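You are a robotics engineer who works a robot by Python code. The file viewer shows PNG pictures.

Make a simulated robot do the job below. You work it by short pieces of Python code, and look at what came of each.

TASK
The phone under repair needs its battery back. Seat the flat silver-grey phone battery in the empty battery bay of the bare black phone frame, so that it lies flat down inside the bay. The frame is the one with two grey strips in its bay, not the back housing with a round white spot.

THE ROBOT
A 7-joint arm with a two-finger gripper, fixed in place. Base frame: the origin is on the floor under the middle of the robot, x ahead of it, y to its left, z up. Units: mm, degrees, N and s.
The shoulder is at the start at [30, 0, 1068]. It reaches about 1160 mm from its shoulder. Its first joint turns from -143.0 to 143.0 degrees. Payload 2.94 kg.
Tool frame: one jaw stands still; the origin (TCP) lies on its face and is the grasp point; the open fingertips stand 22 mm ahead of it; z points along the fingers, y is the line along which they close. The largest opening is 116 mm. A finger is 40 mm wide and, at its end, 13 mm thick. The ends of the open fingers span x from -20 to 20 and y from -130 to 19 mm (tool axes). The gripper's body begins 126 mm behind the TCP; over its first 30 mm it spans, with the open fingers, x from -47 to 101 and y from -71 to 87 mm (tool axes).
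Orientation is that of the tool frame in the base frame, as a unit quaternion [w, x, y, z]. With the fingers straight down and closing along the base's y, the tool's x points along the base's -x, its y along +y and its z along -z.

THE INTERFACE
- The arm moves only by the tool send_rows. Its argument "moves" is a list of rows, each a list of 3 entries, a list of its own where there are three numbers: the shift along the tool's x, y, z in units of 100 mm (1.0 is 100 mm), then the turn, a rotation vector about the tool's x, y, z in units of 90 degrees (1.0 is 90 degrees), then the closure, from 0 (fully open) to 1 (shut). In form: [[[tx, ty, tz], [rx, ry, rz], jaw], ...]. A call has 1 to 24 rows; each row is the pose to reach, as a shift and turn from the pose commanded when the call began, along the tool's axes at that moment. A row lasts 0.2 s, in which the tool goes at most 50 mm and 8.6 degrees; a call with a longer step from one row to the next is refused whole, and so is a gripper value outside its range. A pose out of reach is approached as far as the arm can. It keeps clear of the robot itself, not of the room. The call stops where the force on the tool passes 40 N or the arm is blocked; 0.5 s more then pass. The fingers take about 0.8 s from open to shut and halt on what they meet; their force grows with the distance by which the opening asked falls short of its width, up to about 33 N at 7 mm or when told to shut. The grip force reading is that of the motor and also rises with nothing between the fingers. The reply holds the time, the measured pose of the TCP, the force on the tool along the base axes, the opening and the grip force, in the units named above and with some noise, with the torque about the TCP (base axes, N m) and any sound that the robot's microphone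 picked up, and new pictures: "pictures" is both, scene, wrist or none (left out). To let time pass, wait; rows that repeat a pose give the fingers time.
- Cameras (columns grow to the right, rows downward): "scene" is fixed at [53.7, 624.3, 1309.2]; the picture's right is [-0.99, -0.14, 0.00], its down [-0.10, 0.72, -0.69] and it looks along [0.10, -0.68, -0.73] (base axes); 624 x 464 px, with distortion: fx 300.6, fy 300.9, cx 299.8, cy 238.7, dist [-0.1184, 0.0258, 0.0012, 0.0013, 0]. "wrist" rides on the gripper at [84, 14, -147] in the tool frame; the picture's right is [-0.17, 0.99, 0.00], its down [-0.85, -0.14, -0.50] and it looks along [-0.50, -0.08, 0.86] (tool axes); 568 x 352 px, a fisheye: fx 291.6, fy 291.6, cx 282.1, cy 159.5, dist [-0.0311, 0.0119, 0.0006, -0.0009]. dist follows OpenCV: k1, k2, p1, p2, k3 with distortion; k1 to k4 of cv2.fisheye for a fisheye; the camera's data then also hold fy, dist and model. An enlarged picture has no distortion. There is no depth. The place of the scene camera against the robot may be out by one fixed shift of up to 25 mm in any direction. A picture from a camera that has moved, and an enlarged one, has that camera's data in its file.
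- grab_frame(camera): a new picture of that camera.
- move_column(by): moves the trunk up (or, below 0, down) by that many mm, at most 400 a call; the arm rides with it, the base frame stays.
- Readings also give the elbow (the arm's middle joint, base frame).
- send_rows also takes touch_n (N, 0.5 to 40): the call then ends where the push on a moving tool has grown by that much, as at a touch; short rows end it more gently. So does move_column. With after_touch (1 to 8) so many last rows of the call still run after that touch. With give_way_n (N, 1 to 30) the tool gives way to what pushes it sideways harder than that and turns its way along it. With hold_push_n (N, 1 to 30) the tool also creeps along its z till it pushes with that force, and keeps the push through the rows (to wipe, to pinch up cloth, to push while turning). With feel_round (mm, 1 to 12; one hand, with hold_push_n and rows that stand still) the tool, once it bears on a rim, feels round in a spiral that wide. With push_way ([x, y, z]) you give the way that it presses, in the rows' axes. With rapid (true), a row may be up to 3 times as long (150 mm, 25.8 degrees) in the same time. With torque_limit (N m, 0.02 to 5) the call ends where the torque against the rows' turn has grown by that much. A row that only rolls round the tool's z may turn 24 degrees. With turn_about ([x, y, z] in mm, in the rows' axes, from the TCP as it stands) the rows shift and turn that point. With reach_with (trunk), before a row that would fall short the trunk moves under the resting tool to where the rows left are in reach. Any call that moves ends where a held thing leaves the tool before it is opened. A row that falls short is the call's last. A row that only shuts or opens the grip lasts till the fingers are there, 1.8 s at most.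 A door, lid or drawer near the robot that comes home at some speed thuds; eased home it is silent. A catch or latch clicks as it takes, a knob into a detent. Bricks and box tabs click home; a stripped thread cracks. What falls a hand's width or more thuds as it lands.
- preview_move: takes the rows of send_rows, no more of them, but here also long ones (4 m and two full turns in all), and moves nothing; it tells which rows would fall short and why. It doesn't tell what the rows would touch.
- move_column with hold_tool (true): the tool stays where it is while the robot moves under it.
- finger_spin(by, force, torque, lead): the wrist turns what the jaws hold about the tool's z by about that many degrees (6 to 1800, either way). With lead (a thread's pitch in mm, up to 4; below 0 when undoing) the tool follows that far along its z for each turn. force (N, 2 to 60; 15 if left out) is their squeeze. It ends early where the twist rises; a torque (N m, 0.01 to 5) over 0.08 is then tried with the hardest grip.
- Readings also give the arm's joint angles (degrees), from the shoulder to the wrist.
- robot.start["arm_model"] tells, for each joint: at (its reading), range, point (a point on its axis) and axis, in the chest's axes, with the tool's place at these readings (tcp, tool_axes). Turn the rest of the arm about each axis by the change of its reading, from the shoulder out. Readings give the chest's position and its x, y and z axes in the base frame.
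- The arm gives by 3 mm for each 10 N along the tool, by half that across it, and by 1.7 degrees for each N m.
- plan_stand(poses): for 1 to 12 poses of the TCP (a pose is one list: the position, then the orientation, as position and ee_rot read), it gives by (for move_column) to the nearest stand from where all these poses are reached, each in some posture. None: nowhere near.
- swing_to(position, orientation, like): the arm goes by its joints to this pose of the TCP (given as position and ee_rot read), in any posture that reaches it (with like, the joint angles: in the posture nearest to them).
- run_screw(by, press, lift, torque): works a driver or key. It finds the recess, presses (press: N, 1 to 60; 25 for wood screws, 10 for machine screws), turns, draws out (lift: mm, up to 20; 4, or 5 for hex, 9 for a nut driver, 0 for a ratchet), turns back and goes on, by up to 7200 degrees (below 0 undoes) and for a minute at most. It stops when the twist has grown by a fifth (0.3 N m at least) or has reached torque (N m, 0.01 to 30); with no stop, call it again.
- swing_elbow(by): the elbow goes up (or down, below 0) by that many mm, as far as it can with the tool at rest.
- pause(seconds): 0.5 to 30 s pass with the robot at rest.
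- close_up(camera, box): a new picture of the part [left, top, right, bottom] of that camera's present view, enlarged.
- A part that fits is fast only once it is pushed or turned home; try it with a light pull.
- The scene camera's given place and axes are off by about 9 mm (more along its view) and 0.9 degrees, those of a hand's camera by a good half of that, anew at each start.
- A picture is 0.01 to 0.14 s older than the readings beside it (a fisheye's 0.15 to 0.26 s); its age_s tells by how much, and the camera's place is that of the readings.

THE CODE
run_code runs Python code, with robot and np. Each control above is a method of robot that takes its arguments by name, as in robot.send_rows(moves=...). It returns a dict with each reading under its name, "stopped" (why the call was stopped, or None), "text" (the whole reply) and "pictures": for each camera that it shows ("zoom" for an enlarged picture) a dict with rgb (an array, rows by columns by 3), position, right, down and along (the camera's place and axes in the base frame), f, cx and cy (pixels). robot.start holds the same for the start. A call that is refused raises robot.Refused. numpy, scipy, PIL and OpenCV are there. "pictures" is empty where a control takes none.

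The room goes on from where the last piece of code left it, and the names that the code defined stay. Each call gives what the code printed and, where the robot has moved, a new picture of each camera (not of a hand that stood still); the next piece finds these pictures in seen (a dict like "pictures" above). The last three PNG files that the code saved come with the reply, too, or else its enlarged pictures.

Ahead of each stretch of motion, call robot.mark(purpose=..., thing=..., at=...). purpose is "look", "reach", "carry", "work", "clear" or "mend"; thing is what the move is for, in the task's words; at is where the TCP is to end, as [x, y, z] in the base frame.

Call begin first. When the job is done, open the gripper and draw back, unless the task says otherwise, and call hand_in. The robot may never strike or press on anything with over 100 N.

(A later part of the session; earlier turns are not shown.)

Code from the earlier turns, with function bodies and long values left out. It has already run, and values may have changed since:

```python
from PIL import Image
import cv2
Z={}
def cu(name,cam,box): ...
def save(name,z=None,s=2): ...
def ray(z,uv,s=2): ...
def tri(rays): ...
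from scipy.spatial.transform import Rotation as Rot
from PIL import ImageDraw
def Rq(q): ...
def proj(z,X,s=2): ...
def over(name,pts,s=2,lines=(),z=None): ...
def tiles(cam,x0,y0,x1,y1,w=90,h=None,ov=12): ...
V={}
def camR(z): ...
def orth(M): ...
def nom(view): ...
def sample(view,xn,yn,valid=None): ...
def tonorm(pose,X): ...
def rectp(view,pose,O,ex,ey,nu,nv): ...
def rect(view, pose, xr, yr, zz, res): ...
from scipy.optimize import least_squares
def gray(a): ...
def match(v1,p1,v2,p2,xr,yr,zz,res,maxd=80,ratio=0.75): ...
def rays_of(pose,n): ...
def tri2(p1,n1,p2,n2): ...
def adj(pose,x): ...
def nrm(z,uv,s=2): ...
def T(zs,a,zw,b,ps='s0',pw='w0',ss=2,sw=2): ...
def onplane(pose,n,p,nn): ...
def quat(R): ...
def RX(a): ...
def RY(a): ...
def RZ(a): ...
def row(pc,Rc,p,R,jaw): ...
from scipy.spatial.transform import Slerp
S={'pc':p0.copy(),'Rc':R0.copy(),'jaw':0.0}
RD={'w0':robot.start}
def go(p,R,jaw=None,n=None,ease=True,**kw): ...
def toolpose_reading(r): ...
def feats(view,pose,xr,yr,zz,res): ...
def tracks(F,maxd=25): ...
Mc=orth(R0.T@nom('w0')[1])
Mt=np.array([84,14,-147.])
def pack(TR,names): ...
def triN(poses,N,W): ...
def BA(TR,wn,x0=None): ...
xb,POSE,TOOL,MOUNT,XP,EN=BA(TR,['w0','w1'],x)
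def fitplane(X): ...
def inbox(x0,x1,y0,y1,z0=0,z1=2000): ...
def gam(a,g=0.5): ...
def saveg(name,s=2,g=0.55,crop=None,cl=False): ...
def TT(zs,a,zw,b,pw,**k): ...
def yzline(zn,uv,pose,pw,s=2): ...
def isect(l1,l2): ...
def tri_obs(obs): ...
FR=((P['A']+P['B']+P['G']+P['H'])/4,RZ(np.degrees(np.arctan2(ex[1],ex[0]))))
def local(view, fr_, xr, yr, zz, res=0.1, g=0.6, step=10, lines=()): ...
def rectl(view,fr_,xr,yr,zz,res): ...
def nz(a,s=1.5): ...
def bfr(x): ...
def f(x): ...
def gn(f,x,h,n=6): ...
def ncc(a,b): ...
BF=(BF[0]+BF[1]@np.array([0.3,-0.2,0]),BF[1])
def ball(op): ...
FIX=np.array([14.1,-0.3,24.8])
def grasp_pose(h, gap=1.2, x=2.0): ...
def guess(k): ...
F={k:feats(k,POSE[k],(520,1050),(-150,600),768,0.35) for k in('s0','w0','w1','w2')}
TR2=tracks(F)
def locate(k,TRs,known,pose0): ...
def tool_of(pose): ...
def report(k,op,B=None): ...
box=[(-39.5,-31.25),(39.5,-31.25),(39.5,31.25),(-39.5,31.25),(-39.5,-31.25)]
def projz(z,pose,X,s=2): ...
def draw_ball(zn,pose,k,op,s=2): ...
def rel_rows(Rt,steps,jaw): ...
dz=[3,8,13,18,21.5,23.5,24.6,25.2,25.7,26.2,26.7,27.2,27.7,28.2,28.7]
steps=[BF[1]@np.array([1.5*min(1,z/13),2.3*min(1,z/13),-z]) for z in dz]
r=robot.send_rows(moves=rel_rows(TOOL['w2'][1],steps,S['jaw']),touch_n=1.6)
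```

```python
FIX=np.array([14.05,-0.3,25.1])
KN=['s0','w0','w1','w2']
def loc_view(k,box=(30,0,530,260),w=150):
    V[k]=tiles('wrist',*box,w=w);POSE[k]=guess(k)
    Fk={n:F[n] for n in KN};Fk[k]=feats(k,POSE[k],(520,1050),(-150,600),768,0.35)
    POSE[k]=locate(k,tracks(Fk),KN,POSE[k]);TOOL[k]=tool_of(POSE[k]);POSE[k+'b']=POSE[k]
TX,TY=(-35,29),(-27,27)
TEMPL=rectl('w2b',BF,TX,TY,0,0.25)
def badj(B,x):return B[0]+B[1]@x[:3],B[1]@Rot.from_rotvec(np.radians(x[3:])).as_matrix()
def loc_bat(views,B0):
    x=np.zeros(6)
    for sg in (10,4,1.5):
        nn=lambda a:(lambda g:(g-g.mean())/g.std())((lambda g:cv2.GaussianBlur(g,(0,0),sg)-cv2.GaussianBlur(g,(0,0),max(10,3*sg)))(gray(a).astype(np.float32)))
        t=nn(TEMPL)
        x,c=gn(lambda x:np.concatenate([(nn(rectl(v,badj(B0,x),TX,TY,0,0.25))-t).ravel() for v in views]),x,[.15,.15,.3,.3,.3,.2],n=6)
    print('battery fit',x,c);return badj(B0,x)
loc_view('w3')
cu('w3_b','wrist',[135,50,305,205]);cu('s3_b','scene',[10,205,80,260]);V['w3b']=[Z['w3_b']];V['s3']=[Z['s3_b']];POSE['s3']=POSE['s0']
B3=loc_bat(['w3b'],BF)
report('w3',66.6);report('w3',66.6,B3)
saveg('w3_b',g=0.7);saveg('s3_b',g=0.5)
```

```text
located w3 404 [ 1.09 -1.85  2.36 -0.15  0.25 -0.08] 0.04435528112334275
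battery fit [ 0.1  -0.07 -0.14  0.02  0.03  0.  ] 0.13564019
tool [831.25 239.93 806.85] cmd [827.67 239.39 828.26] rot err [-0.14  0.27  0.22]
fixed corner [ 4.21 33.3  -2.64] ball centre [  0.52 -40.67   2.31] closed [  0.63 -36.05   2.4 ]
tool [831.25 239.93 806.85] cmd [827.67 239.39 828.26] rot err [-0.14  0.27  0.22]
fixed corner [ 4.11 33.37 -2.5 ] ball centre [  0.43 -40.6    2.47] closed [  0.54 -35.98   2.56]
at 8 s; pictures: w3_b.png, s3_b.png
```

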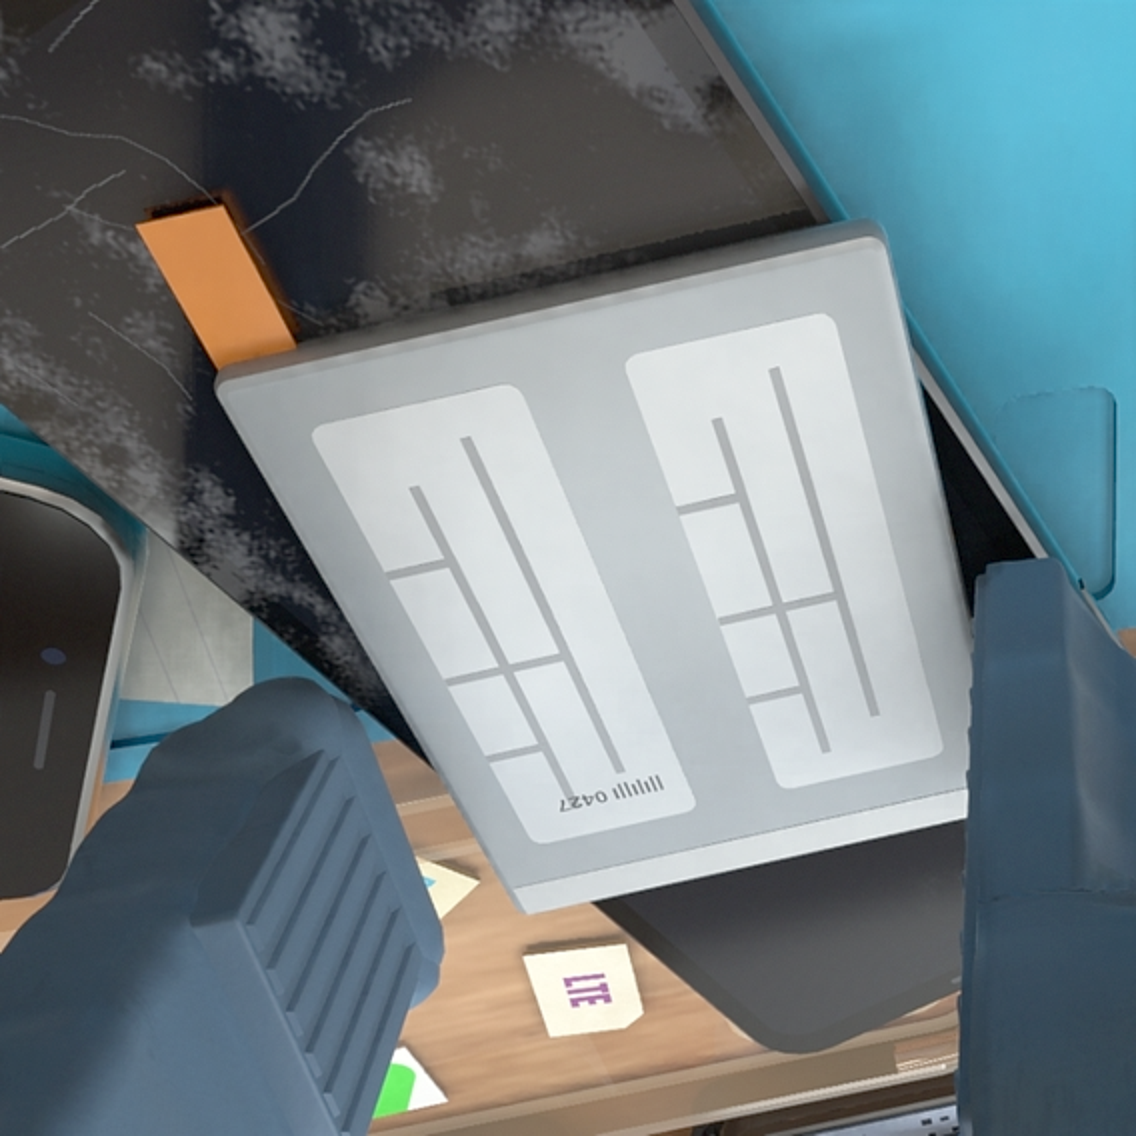

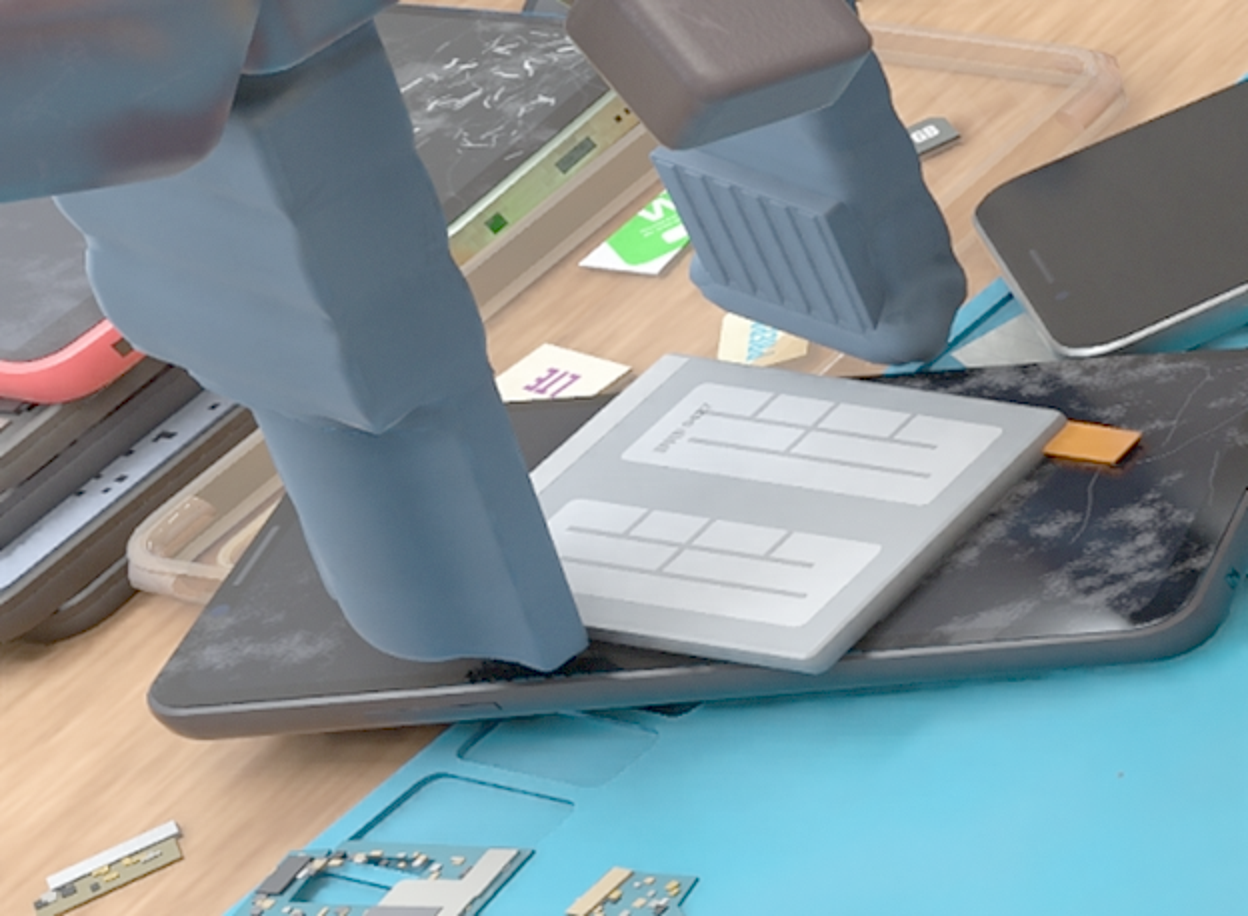

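```python
cu('s3_f1','scene',[24,238,46,254]);cu('s3_f2','scene',[46,214,68,232])
saveg('s3_f1',g=0.45)
def draw(zn,pose,polys,s=2,g=0.5):
    z=Z[zn];im=Image.fromarray(gam(z['rgb'],g));im=im.resize((im.width*s,im.height*s),Image.BICUBIC);d=ImageDraw.Draw(im)
    for L in polys:d.line([tuple(q) for q in projz(z,pose,np.array(L),s)],fill='red')
    im.save(zn+'_o.png')
draw_ball('s3_f2',POSE['s0'],'w3',66.5)
p,R=TOOL['w3']
for t in ([15.2,1.1,25.3],[15.3,8.8,23.6]):print(BF[1].T@(p+R@np.array(t)-BF[0]))
```

```text
[ 3.16 34.75 -3.01]
[ 2.54 42.23 -0.6 ]
at 8 s; pictures: s3_f1.png, s3_f2_o.png
```

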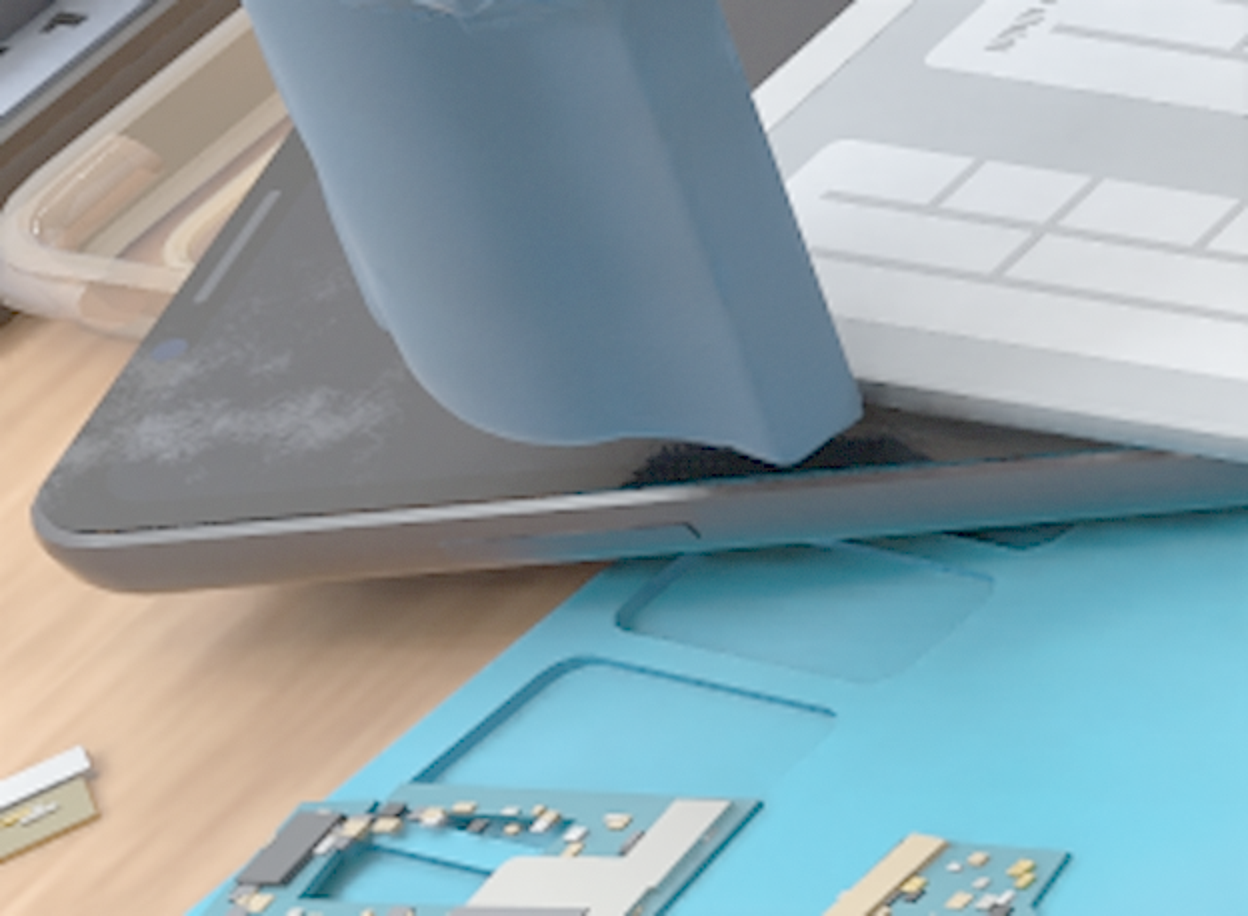

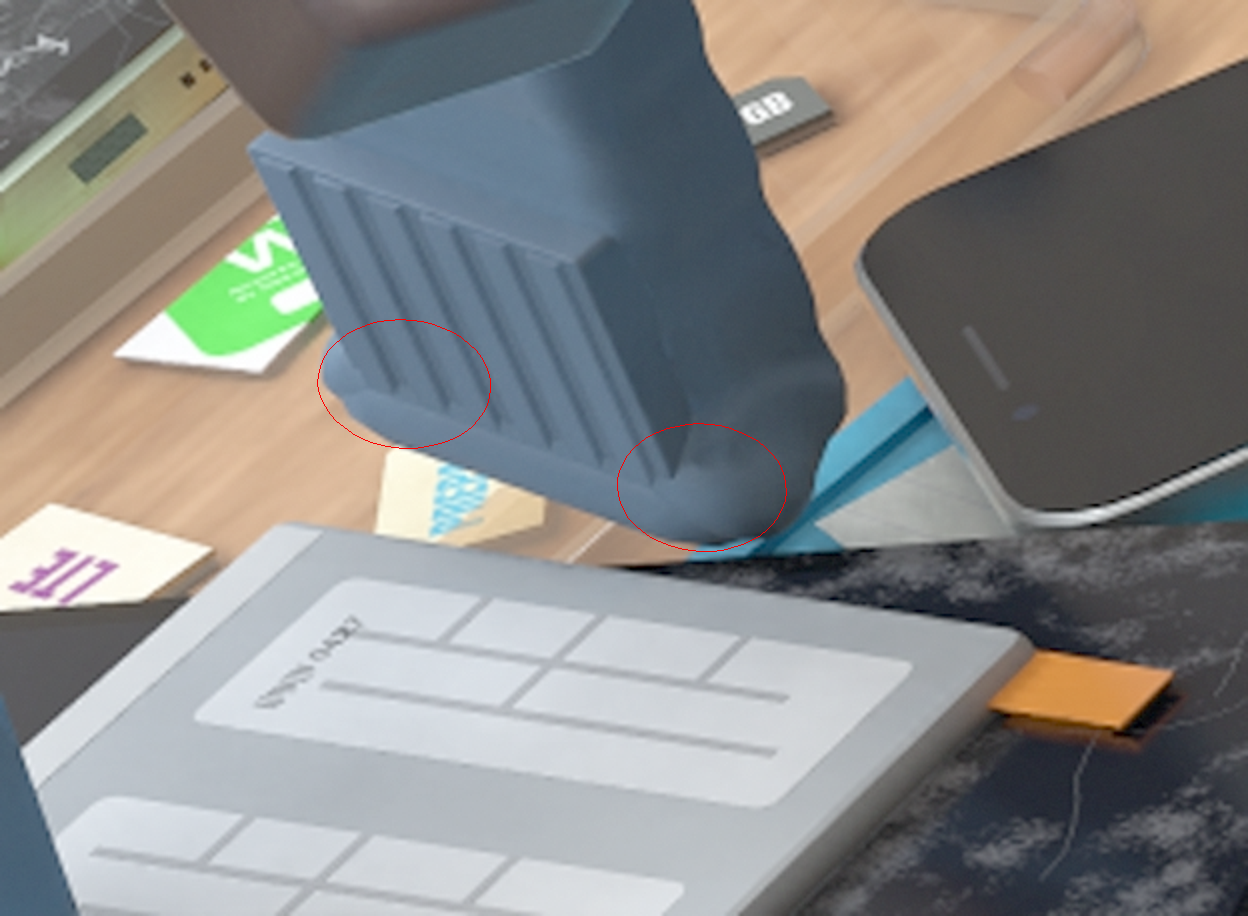

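```python
def delta_row(k,dR,pivot,shift,jaw,frac=1.0):
    p,R=TOOL[k];D=Rot.from_rotvec(np.radians(dR)*frac).as_matrix()
    return row(p,R,pivot+D@(p-pivot)+np.array(shift)*frac,D@R,jaw)
J=lambda op:1-(op-0.2)/115.8
p,R=TOOL['w3'];piv=p+R@FIX
dR=BF[1]@np.array([0.6,0,-0.2]);sh=BF[1]@np.array([0,-1.2,-0.2])
rows=[delta_row('w3',dR,piv,sh,j) for j in (S['jaw'],J(62.6),J(62.6),J(58.6),J(58.6),J(58.6))]
robot.mark(purpose='reach',thing='phone battery',at=[831,240,805])
r=robot.send_rows(moves=rows);print(r['text']);RD['w4']=r;S['jaw']=J(58.6)
loc_view('w4')
cu('w4_b','wrist',[135,50,305,205]);cu('s4_b','scene',[10,205,80,260]);V['w4b']=[Z['w4_b']]
B4=loc_bat(['w4b'],BF)
report('w4',r['opening']);report('w4',r['opening'],B4)
saveg('w4_b',g=0.7);saveg('s4_b',g=0.5)
```

```text
t: 9.8
position: [830.4, 239.2, 805.7]
ee_rot: [0.183, 0.011, 0.981, 0.059]
ft_force: [0.1, 0.1, 1.5]
mean force: [0.0, -0.17, 1.06]
wrist_torque: [-0.12, 0.0, -0.02]
opening: 60.4
gripper_force: 13.1
joint angles: [-22.2, 33.7, 3.9, -0.3, 2.9, 19.3, 15.1]
elbow: [508.8, 149.6, 1161.7]
joints allow a turn about the tool's z of: [160.0, -190.0]
trunk travel left (down, up): [-246.0, 244.0]
chest position: [2.4, -0.2, 1151.7]
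chest axes: [[1.0, -0.0001, -0.0025], [0.0001, 1.0, -0.0008], [0.0025, 0.0008, 1.0]]
located w4 393 [-1.58 -0.49  1.19 -0.38 -0.05  0.01] 0.04485495788034144
battery fit [-1.24 -1.05 -0.01 -0.23  0.07 -0.54] 0.15046325
tool [830.11 237.76 807.53] cmd [827.67 239.39 828.26] rot err [ 0.19 -0.02 -0.24]
fixed corner [ 3.28 31.33 -1.9 ] ball centre [ -0.85 -36.42   2.83] closed [ -0.89 -38.02   2.75]
tool [830.11 237.76 807.53] cmd [827.67 239.39 828.26] rot err [ 0.19 -0.02 -0.24]
fixed corner [ 4.22 32.43 -1.76] ball centre [  0.71 -35.37   2.7 ] closed [  0.69 -36.97   2.61]
at 10 s; pictures: scene, wrist, w4_b.png, s4_b.png
```

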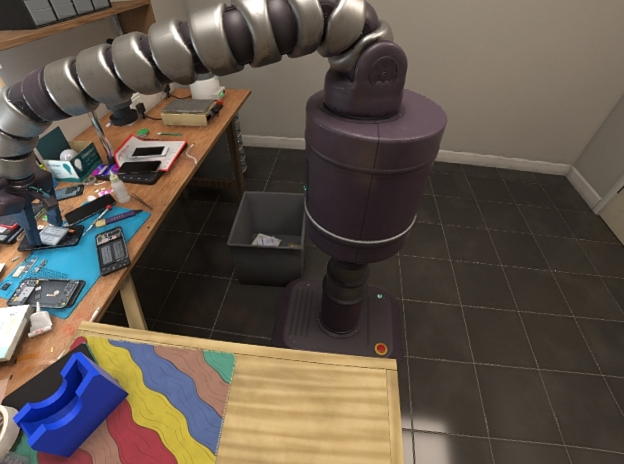

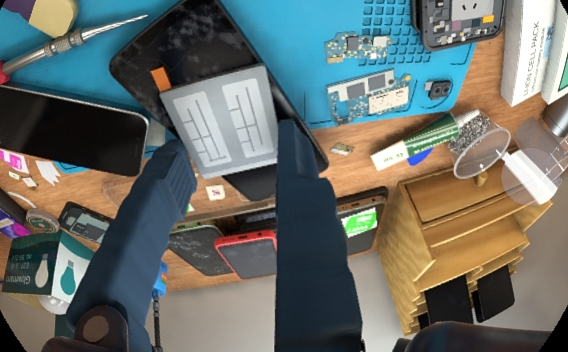

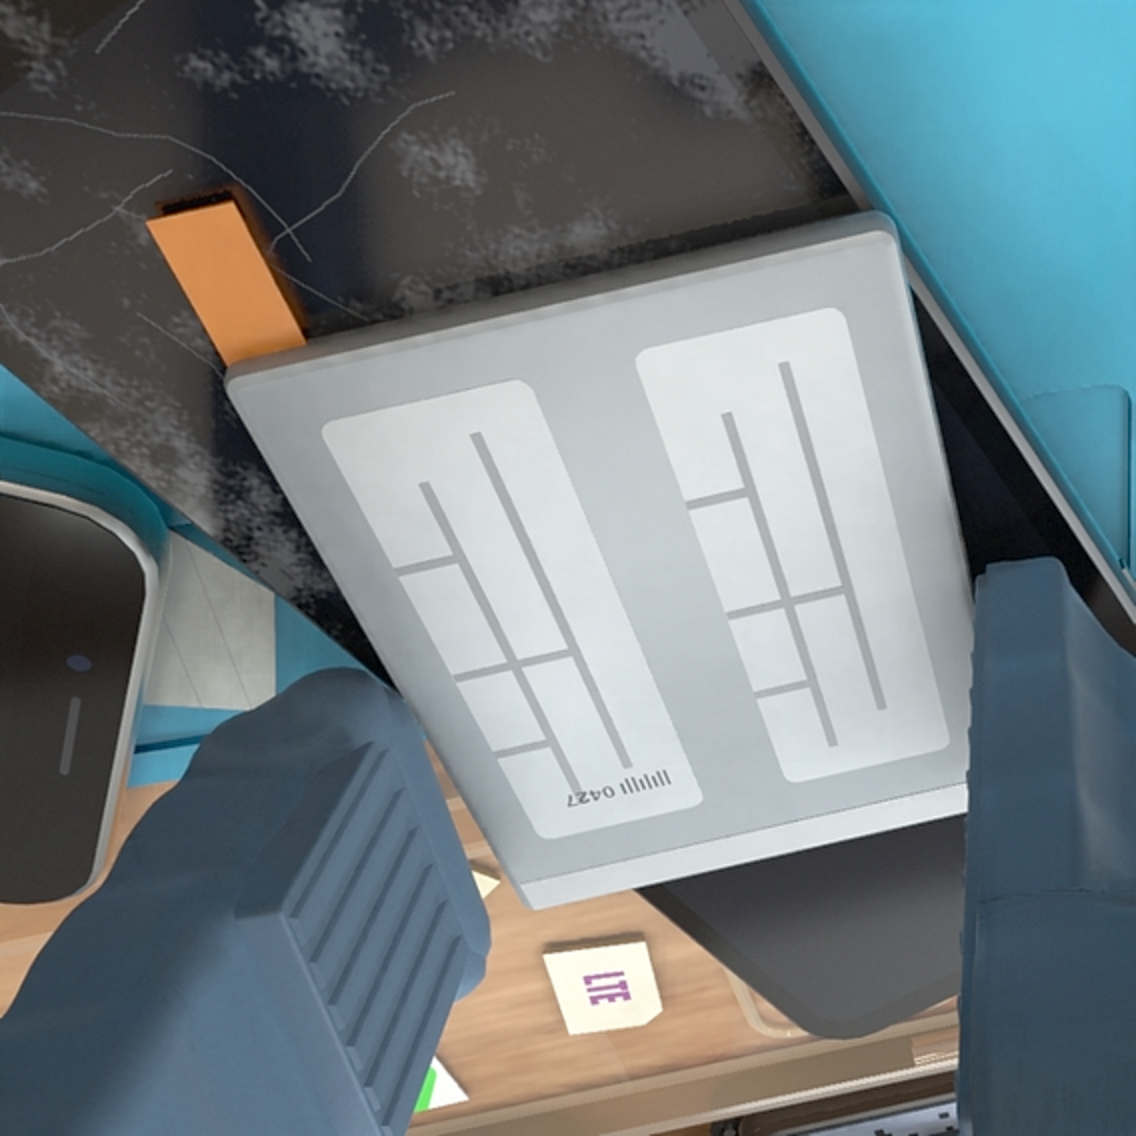

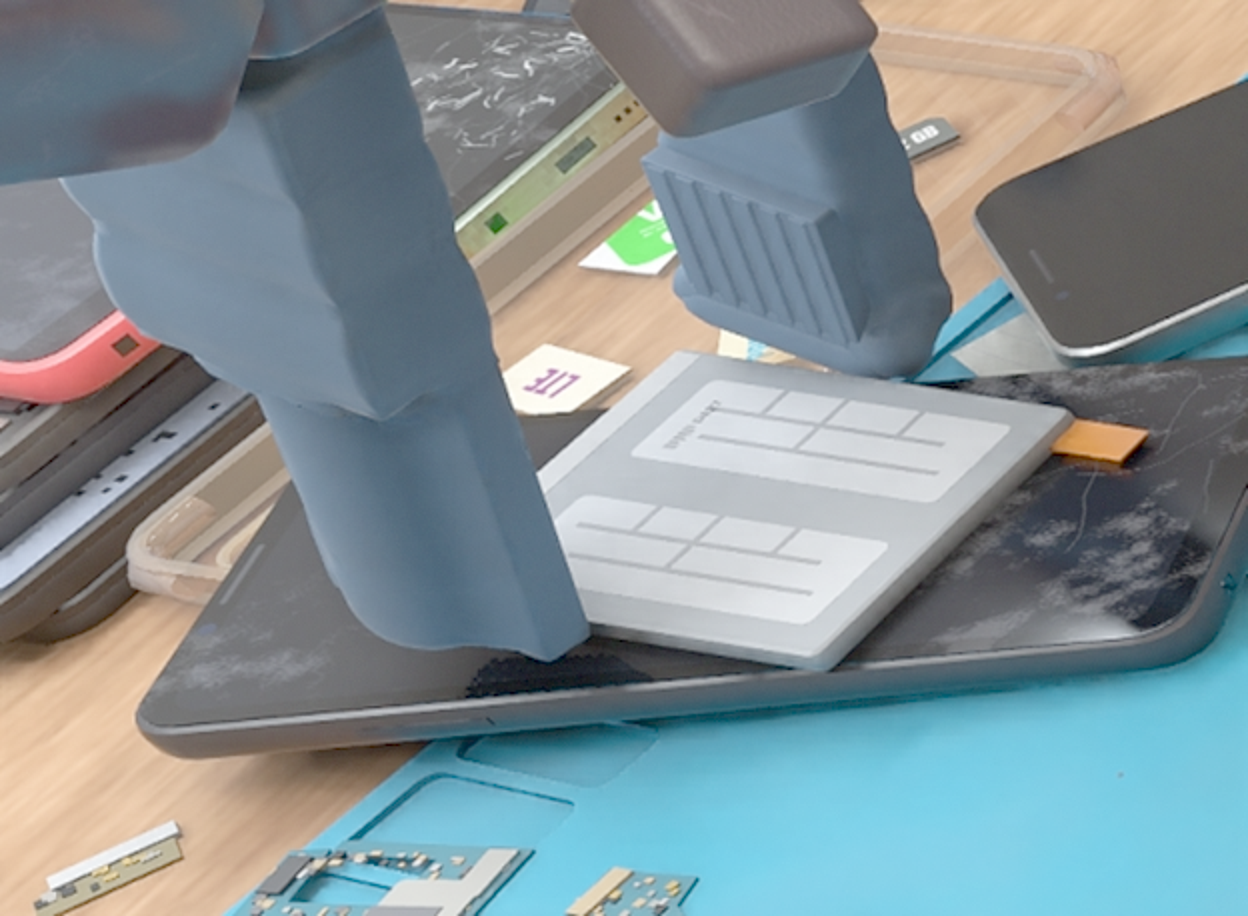

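```python
steps=[np.array(v,float) for v in ([0,0,1.5],[-0.5,0,5],[-2,0,11],[-6,0,17],[-10,0,20])]
robot.mark(purpose='carry',thing='phone battery',at=[820,239,826])
r=robot.send_rows(moves=rel_rows(TOOL['w4'][1],steps,S['jaw']));print(r['text']);RD['w5']=r
def carry(B,k0,k1):
    (p,R),(q,Q)=TOOL[k0],TOOL[k1];return q+Q@R.T@(B[0]-p),Q@R.T@B[1]
loc_view('w5')
cu('w5_b','wrist',[135,50,305,205]);cu('s5_b','scene',[10,200,80,255]);V['w5b']=[Z['w5_b']]
saveg('w5_b',g=0.7);saveg('s5_b',g=0.5)
B5=loc_bat(['w5b'],carry(B4,'w4','w5'))
report('w5',r['opening'],B5)
```

```text
t: 11.7
position: [821.4, 238.6, 826.8]
ee_rot: [0.183, 0.012, 0.981, 0.06]
ft_force: [-0.1, 0.3, -1.3]
wrist_torque: [0.0, 0.0, 0.04]
opening: 60.4
gripper_force: 12.4
joint angles: [-22.6, 31.1, 4.2, 3.2, 2.2, 17.3, 14.7]
elbow: [507.8, 149.3, 1199.1]
joints allow a turn about the tool's z of: [160.0, -190.0]
trunk travel left (down, up): [-246.0, 244.0]
chest position: [2.5, -0.0, 1151.7]
chest axes: [[1.0, 0.0, -0.0026], [0.0, 1.0, -0.001], [0.0026, 0.001, 1.0]]
located w5 482 [-1.77 -0.03  0.74 -0.17  0.2  -0.08] 0.04195144380847449
battery fit [ 0.01  0.13  0.02 -0.03 -0.01  0.  ] 0.13185358
tool [820.4  237.87 826.9 ] cmd [827.67 239.39 828.26] rot err [ 0.65  0.1  -0.24]
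fixed corner [ 4.21 32.3  -1.77] ball centre [  0.71 -35.51   2.65] closed [  0.68 -37.11   2.57]
at 12 s; pictures: scene, wrist, w5_b.png, s5_b.png
```

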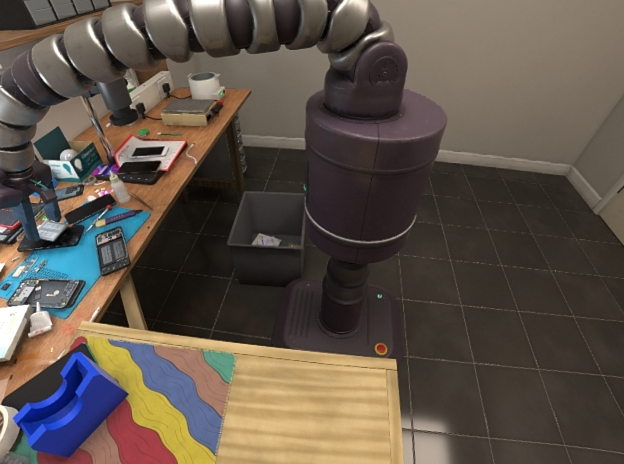

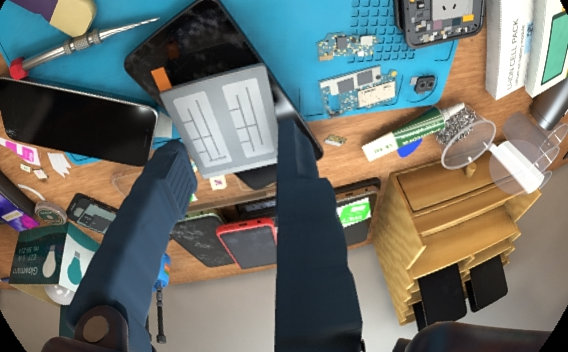

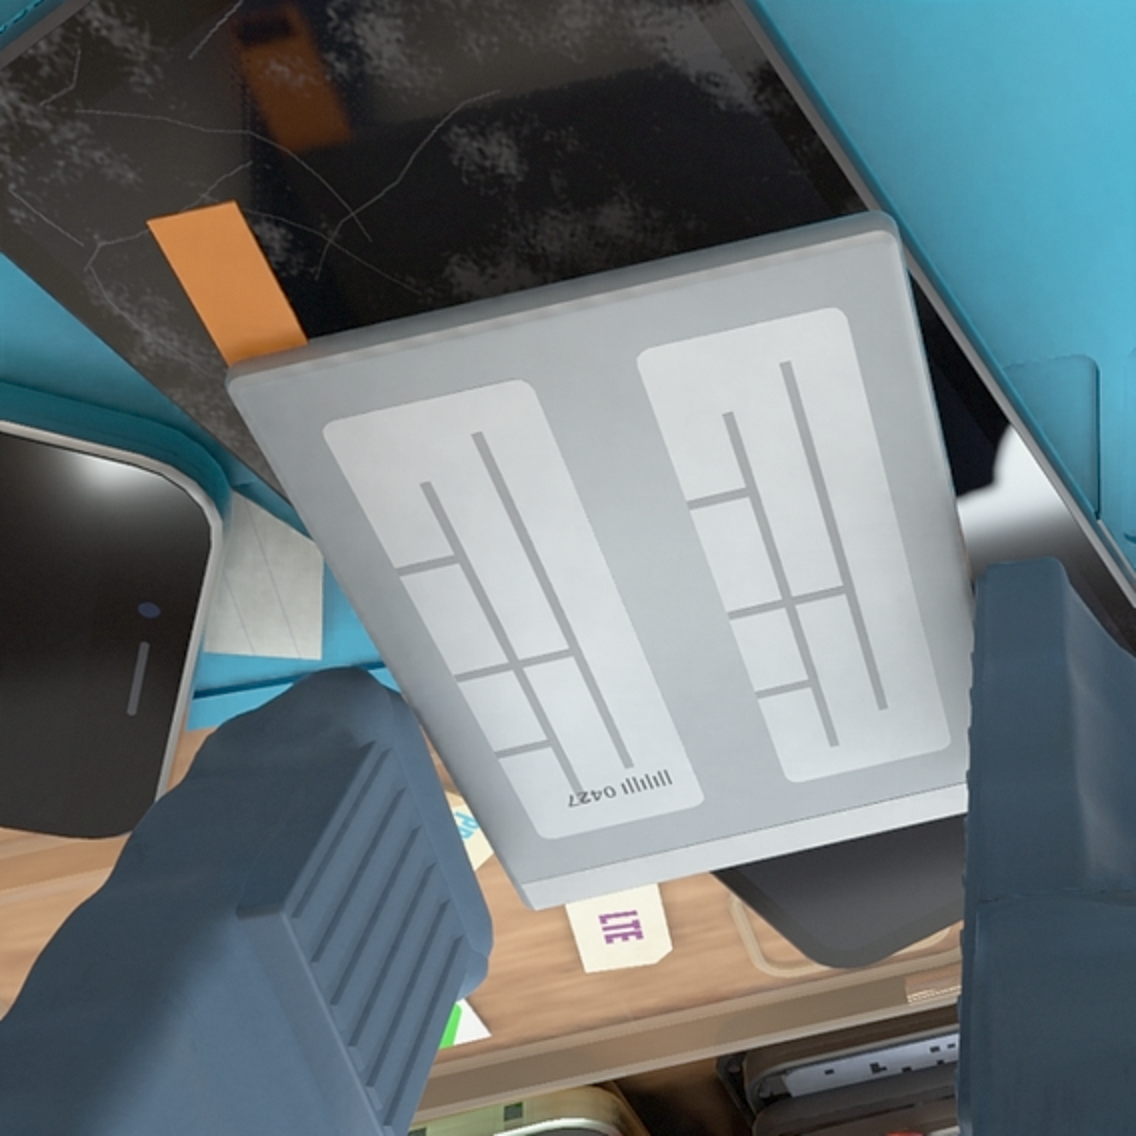

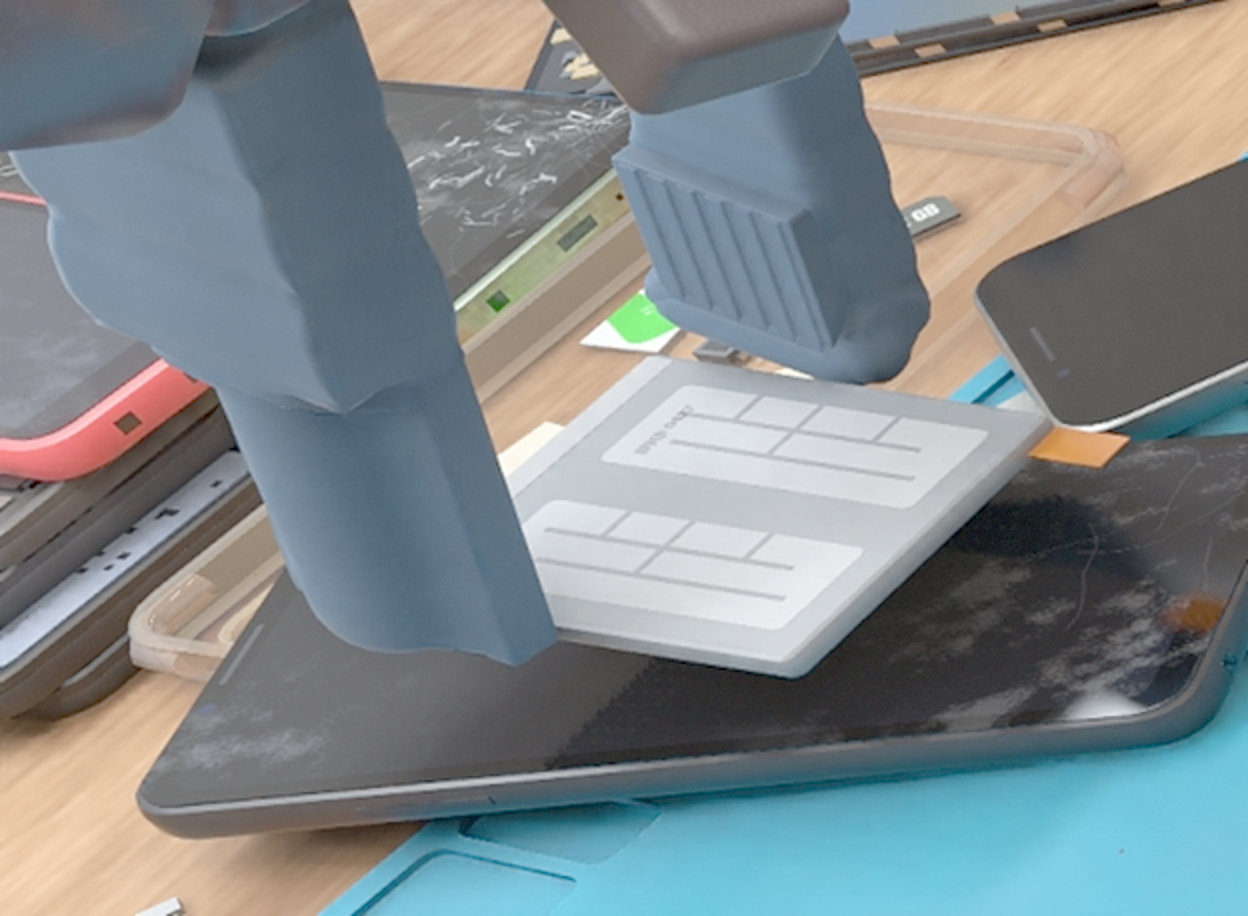

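```python
BAY=(FR[0]+FR[1]@np.array([-9.5,0,0]),FR[1]);BAY[0][2]=769.9
def tool_for(k,B,h):
    p,R=TOOL[k];D=BAY[1]@B[1].T;return BAY[0]+[0,0,4.5+h]+D@(p-B[0]),D@R
pt,Rt=tool_for('w5',B5,10);p,R=TOOL['w5'];sl=Slerp([0,1],Rot.from_matrix([R,Rt]));rows=[];n=13
for i in range(1,n+1):
    t=i/n;s=t*t*(3-2*t);rows.append(row(p,R,p+s*(pt-p)+[0,0,10*np.sin(np.pi*s)],sl(min(s,1)).as_matrix(),S['jaw']))
pv=robot.preview_move(moves=rows)['text'];print(pt,pv)
if 'every row' in pv:
    robot.mark(purpose='carry',thing='phone battery',at=[float(v) for v in pt-[0,0,10]])
    r=robot.send_rows(moves=rows);print(r['text']);RD['w6']=r;S.update(pc=pt,Rc=Rt)
```

```text
[642.93 239.82 810.65] every row is in reach
t: 14.8
position: [644.6, 241.0, 809.2]
ee_rot: [0.163, 0.426, 0.89, -0.012]
ft_force: [0.7, 0.2, 0.5]
wrist_torque: [0.0, -0.04, 0.01]
opening: 60.4
gripper_force: 12.5
joint angles: [-63.2, 24.7, 26.1, 12.5, -38.9, 13.8, 89.4]
elbow: [404.4, 232.4, 1255.1]
joints allow a turn about the tool's z of: [100.0, -270.0]
trunk travel left (down, up): [-246.0, 244.0]
chest position: [2.7, 1.3, 1150.5]
chest axes: [[1.0, 0.0, -0.002], [0.0, 1.0, -0.0014], [0.002, 0.0014, 1.0]]
at 15 s; pictures: scene, wrist
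```

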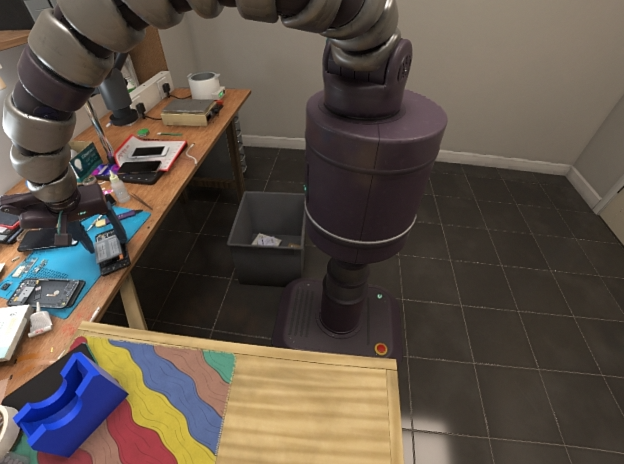

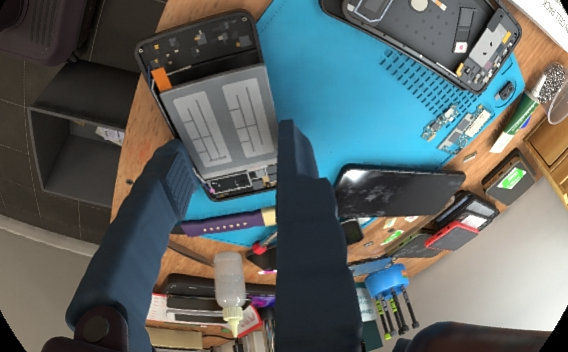

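```python
def check(k,Bg):
    loc_view(k,box=(100,0,520,260))
    cu(k+'_b','wrist',[125,5,305,205]);cu('s'+k+'_b','scene',[75,220,150,282]);V[k+'b']=[Z[k+'_b']];V['s'+k]=[Z['s'+k+'_b']];POSE['s'+k]=POSE['s0']
    B=loc_bat([k+'b'],Bg() if callable(Bg) else Bg);B2=loc_bat([k+'b','s'+k],B)
    for b in (B,B2):
        print('battery top centre in bay',BAY[1].T@(b[0]-BAY[0]),'rot',np.degrees(Rot.from_matrix(BAY[1].T@b[1]).as_rotvec()))
    report(k,RD[k]['opening'],B)
    bay=[(-41.7,-33.3),(41.7,-33.3),(41.7,33.3),(-41.7,33.3),(-41.7,-33.3)]
    foot=[(BAY[1].T@(B[0]+B[1]@np.array([a,b,-4.5])-BAY[0]))[:2] for a,b in box]
    local(k+'b',BAY,(-75,90),(-45,45),0,res=0.12,g=0.6,lines=[bay,foot]).save('bay.png')
    saveg(k+'_b',g=0.7);saveg('s'+k+'_b',g=0.6)
    return B
B6=check('w6',lambda:carry(B5,'w5','w6'))
```

```text
located w6 348 [ 1.61  2.31  1.38  0.4  -0.05  0.05] 0.05927413958528582
battery fit [-0.08  0.03  0.09 -0.   -0.04 -0.03] 0.26985642
battery fit [ 0.09 -0.02 -0.04 -0.23  0.1  -0.07] 0.2633097
battery top centre in bay [ 0.23  4.76 13.69] rot [0.25 0.06 0.  ]
battery top centre in bay [ 0.32  4.74 13.64] rot [ 0.02  0.17 -0.07]
tool [646.7  242.5  809.85] cmd [642.93 239.82 810.65] rot err [ 0.24 -0.13  0.03]
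fixed corner [ 4.28 32.27 -1.86] ball centre [  0.81 -35.54   2.56] closed [  0.79 -37.14   2.47]
at 15 s; pictures: bay.png, w6_b.png, sw6_b.png
```

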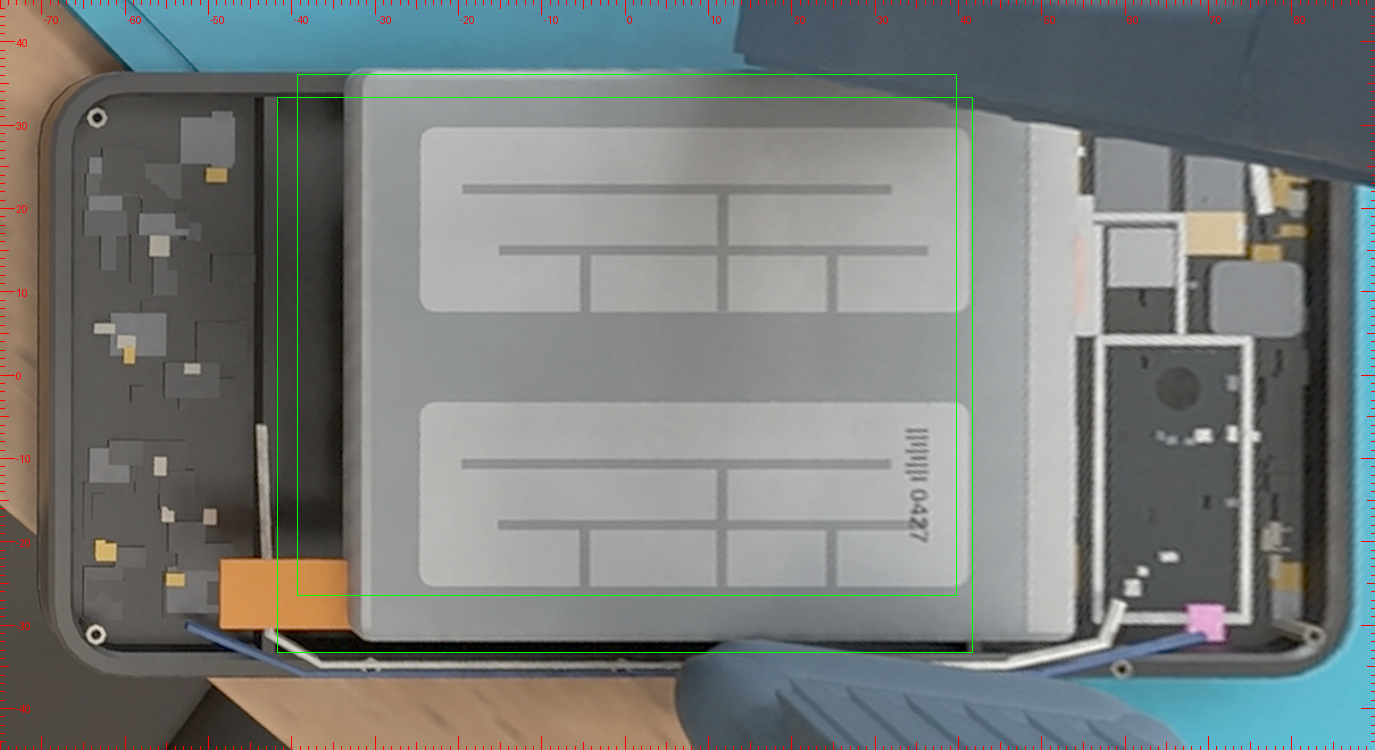

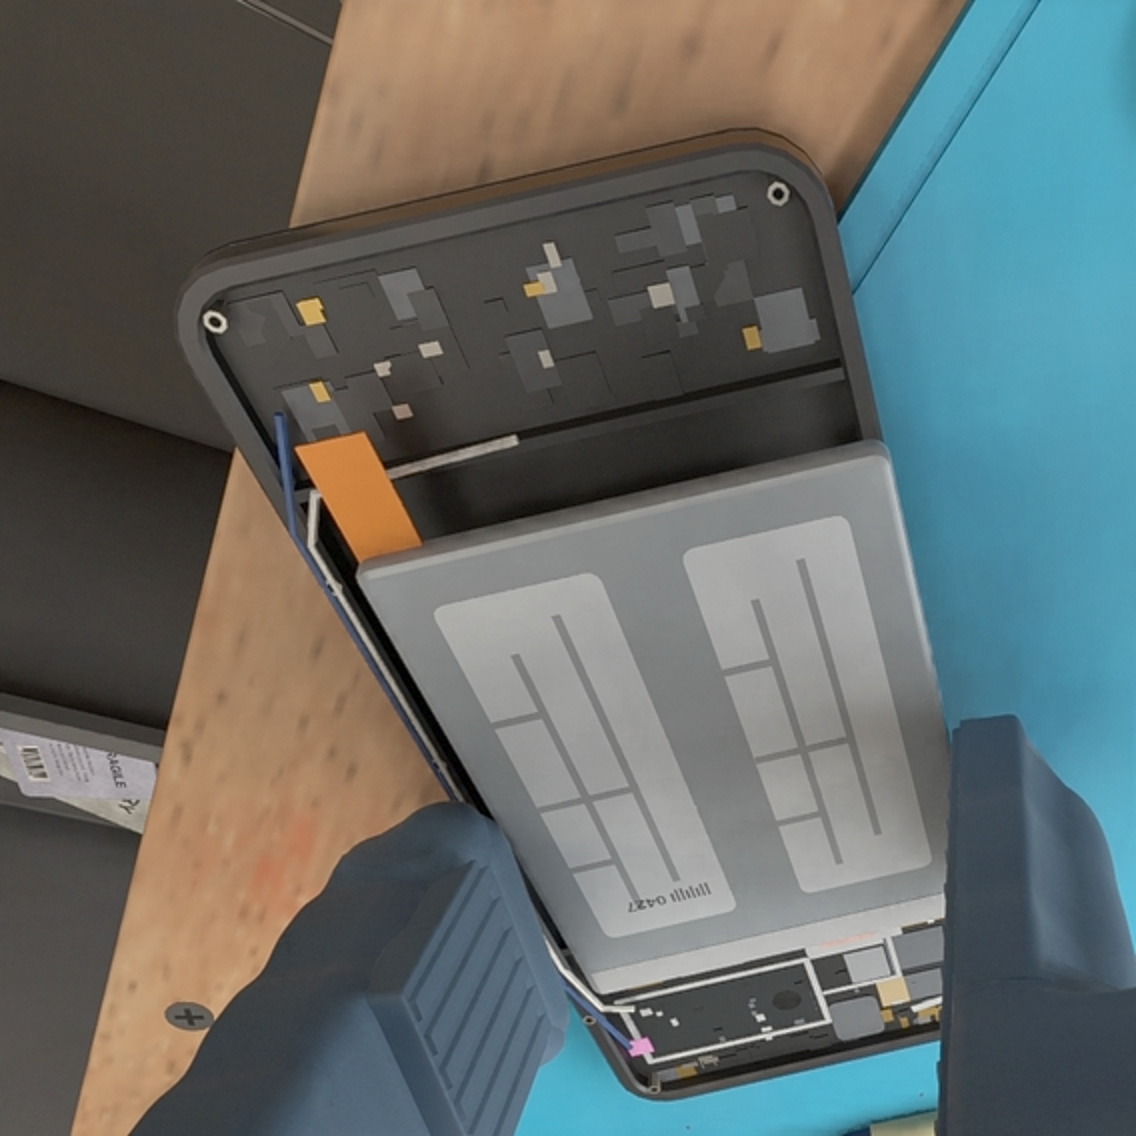

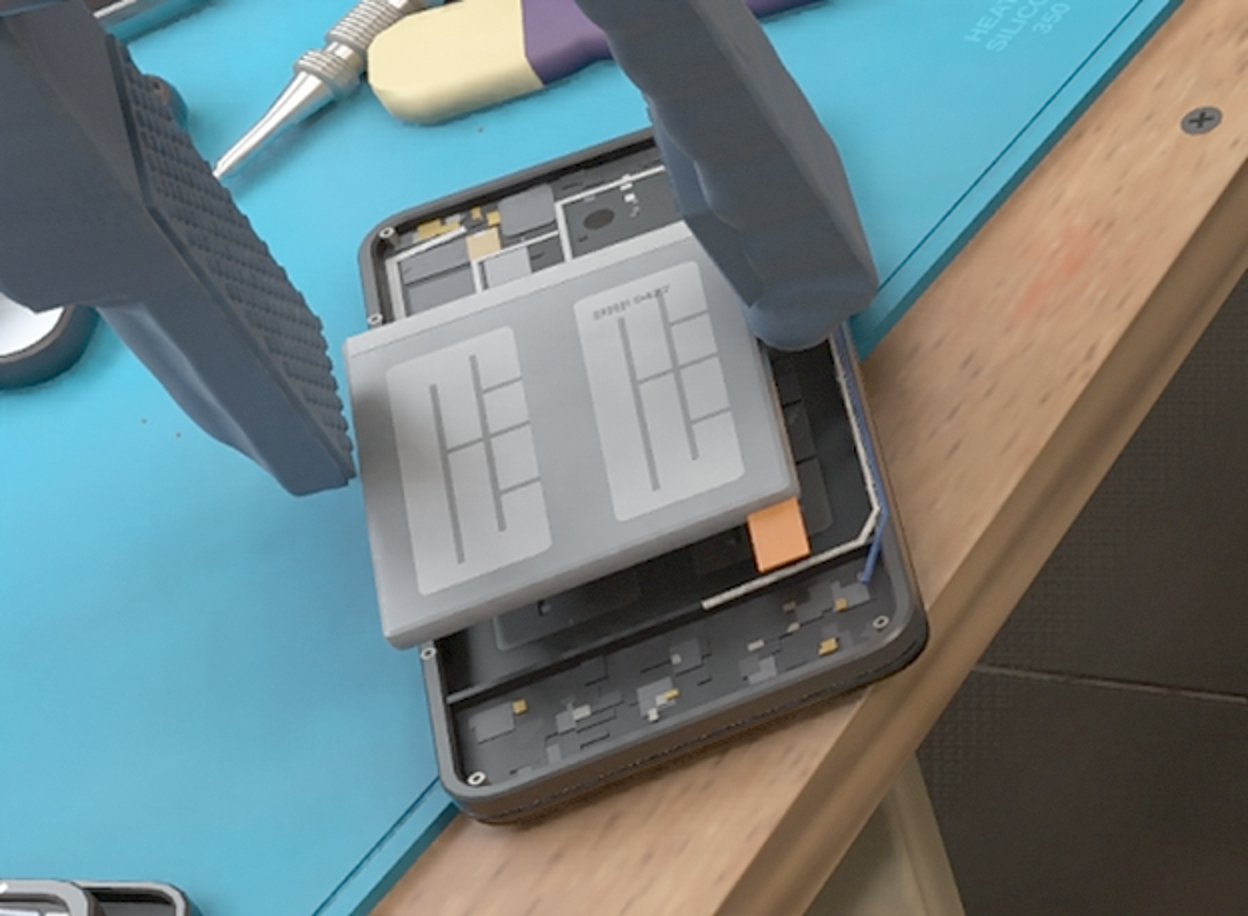

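```python
sh=BAY[1]@np.array([-0.4,-4.75,-7.0])
robot.mark(purpose='carry',thing='phone battery',at=[float(v) for v in TOOL['w6'][0]+sh])
r=robot.send_rows(moves=rel_rows(TOOL['w6'][1],[sh*f for f in(0.3,0.75,1)],S['jaw']));print(r['text']);RD['w7']=r
B7=check('w7',lambda:carry(B6,'w6','w7'))
```

```text
t: 15.6
position: [639.1, 237.4, 804.1]
ee_rot: [0.163, 0.426, 0.89, -0.012]
ft_force: [0.4, -0.4, -0.9]
wrist_torque: [0.02, -0.02, 0.02]
opening: 60.4
gripper_force: 12.9
joint angles: [-64.0, 24.6, 26.9, 12.8, -40.2, 13.4, 90.1]
elbow: [399.6, 233.9, 1253.6]
joints allow a turn about the tool's z of: [100.0, -270.0]
trunk travel left (down, up): [-246.0, 244.0]
chest position: [2.6, 1.3, 1150.5]
chest axes: [[1.0, 0.0, -0.0019], [0.0, 1.0, -0.0014], [0.0019, 0.0014, 1.0]]
located w7 312 [ 2.44  1.68  0.45  0.29  0.14 -0.06] 0.05661846283416816
battery fit [ 0.02 -0.   -0.02 -0.   -0.01  0.  ] 0.27119333
battery fit [ 1.22 -0.36 -1.62 -0.31 -0.22 -0.1 ] 0.31500512
battery top centre in bay [-0.06 -0.42  8.26] rot [ 0.14  0.07 -0.1 ]
battery top centre in bay [ 1.16 -0.78  6.64] rot [-0.17 -0.15 -0.2 ]
tool [642.58 239.4  804.39] cmd [642.93 239.82 810.65] rot err [ 0.18 -0.04 -0.07]
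fixed corner [ 4.26 32.27 -1.83] ball centre [  0.79 -35.54   2.58] closed [  0.77 -37.14   2.49]
at 16 s; pictures: scene, wrist, bay.png, w7_b.png, sw7_b.png
```

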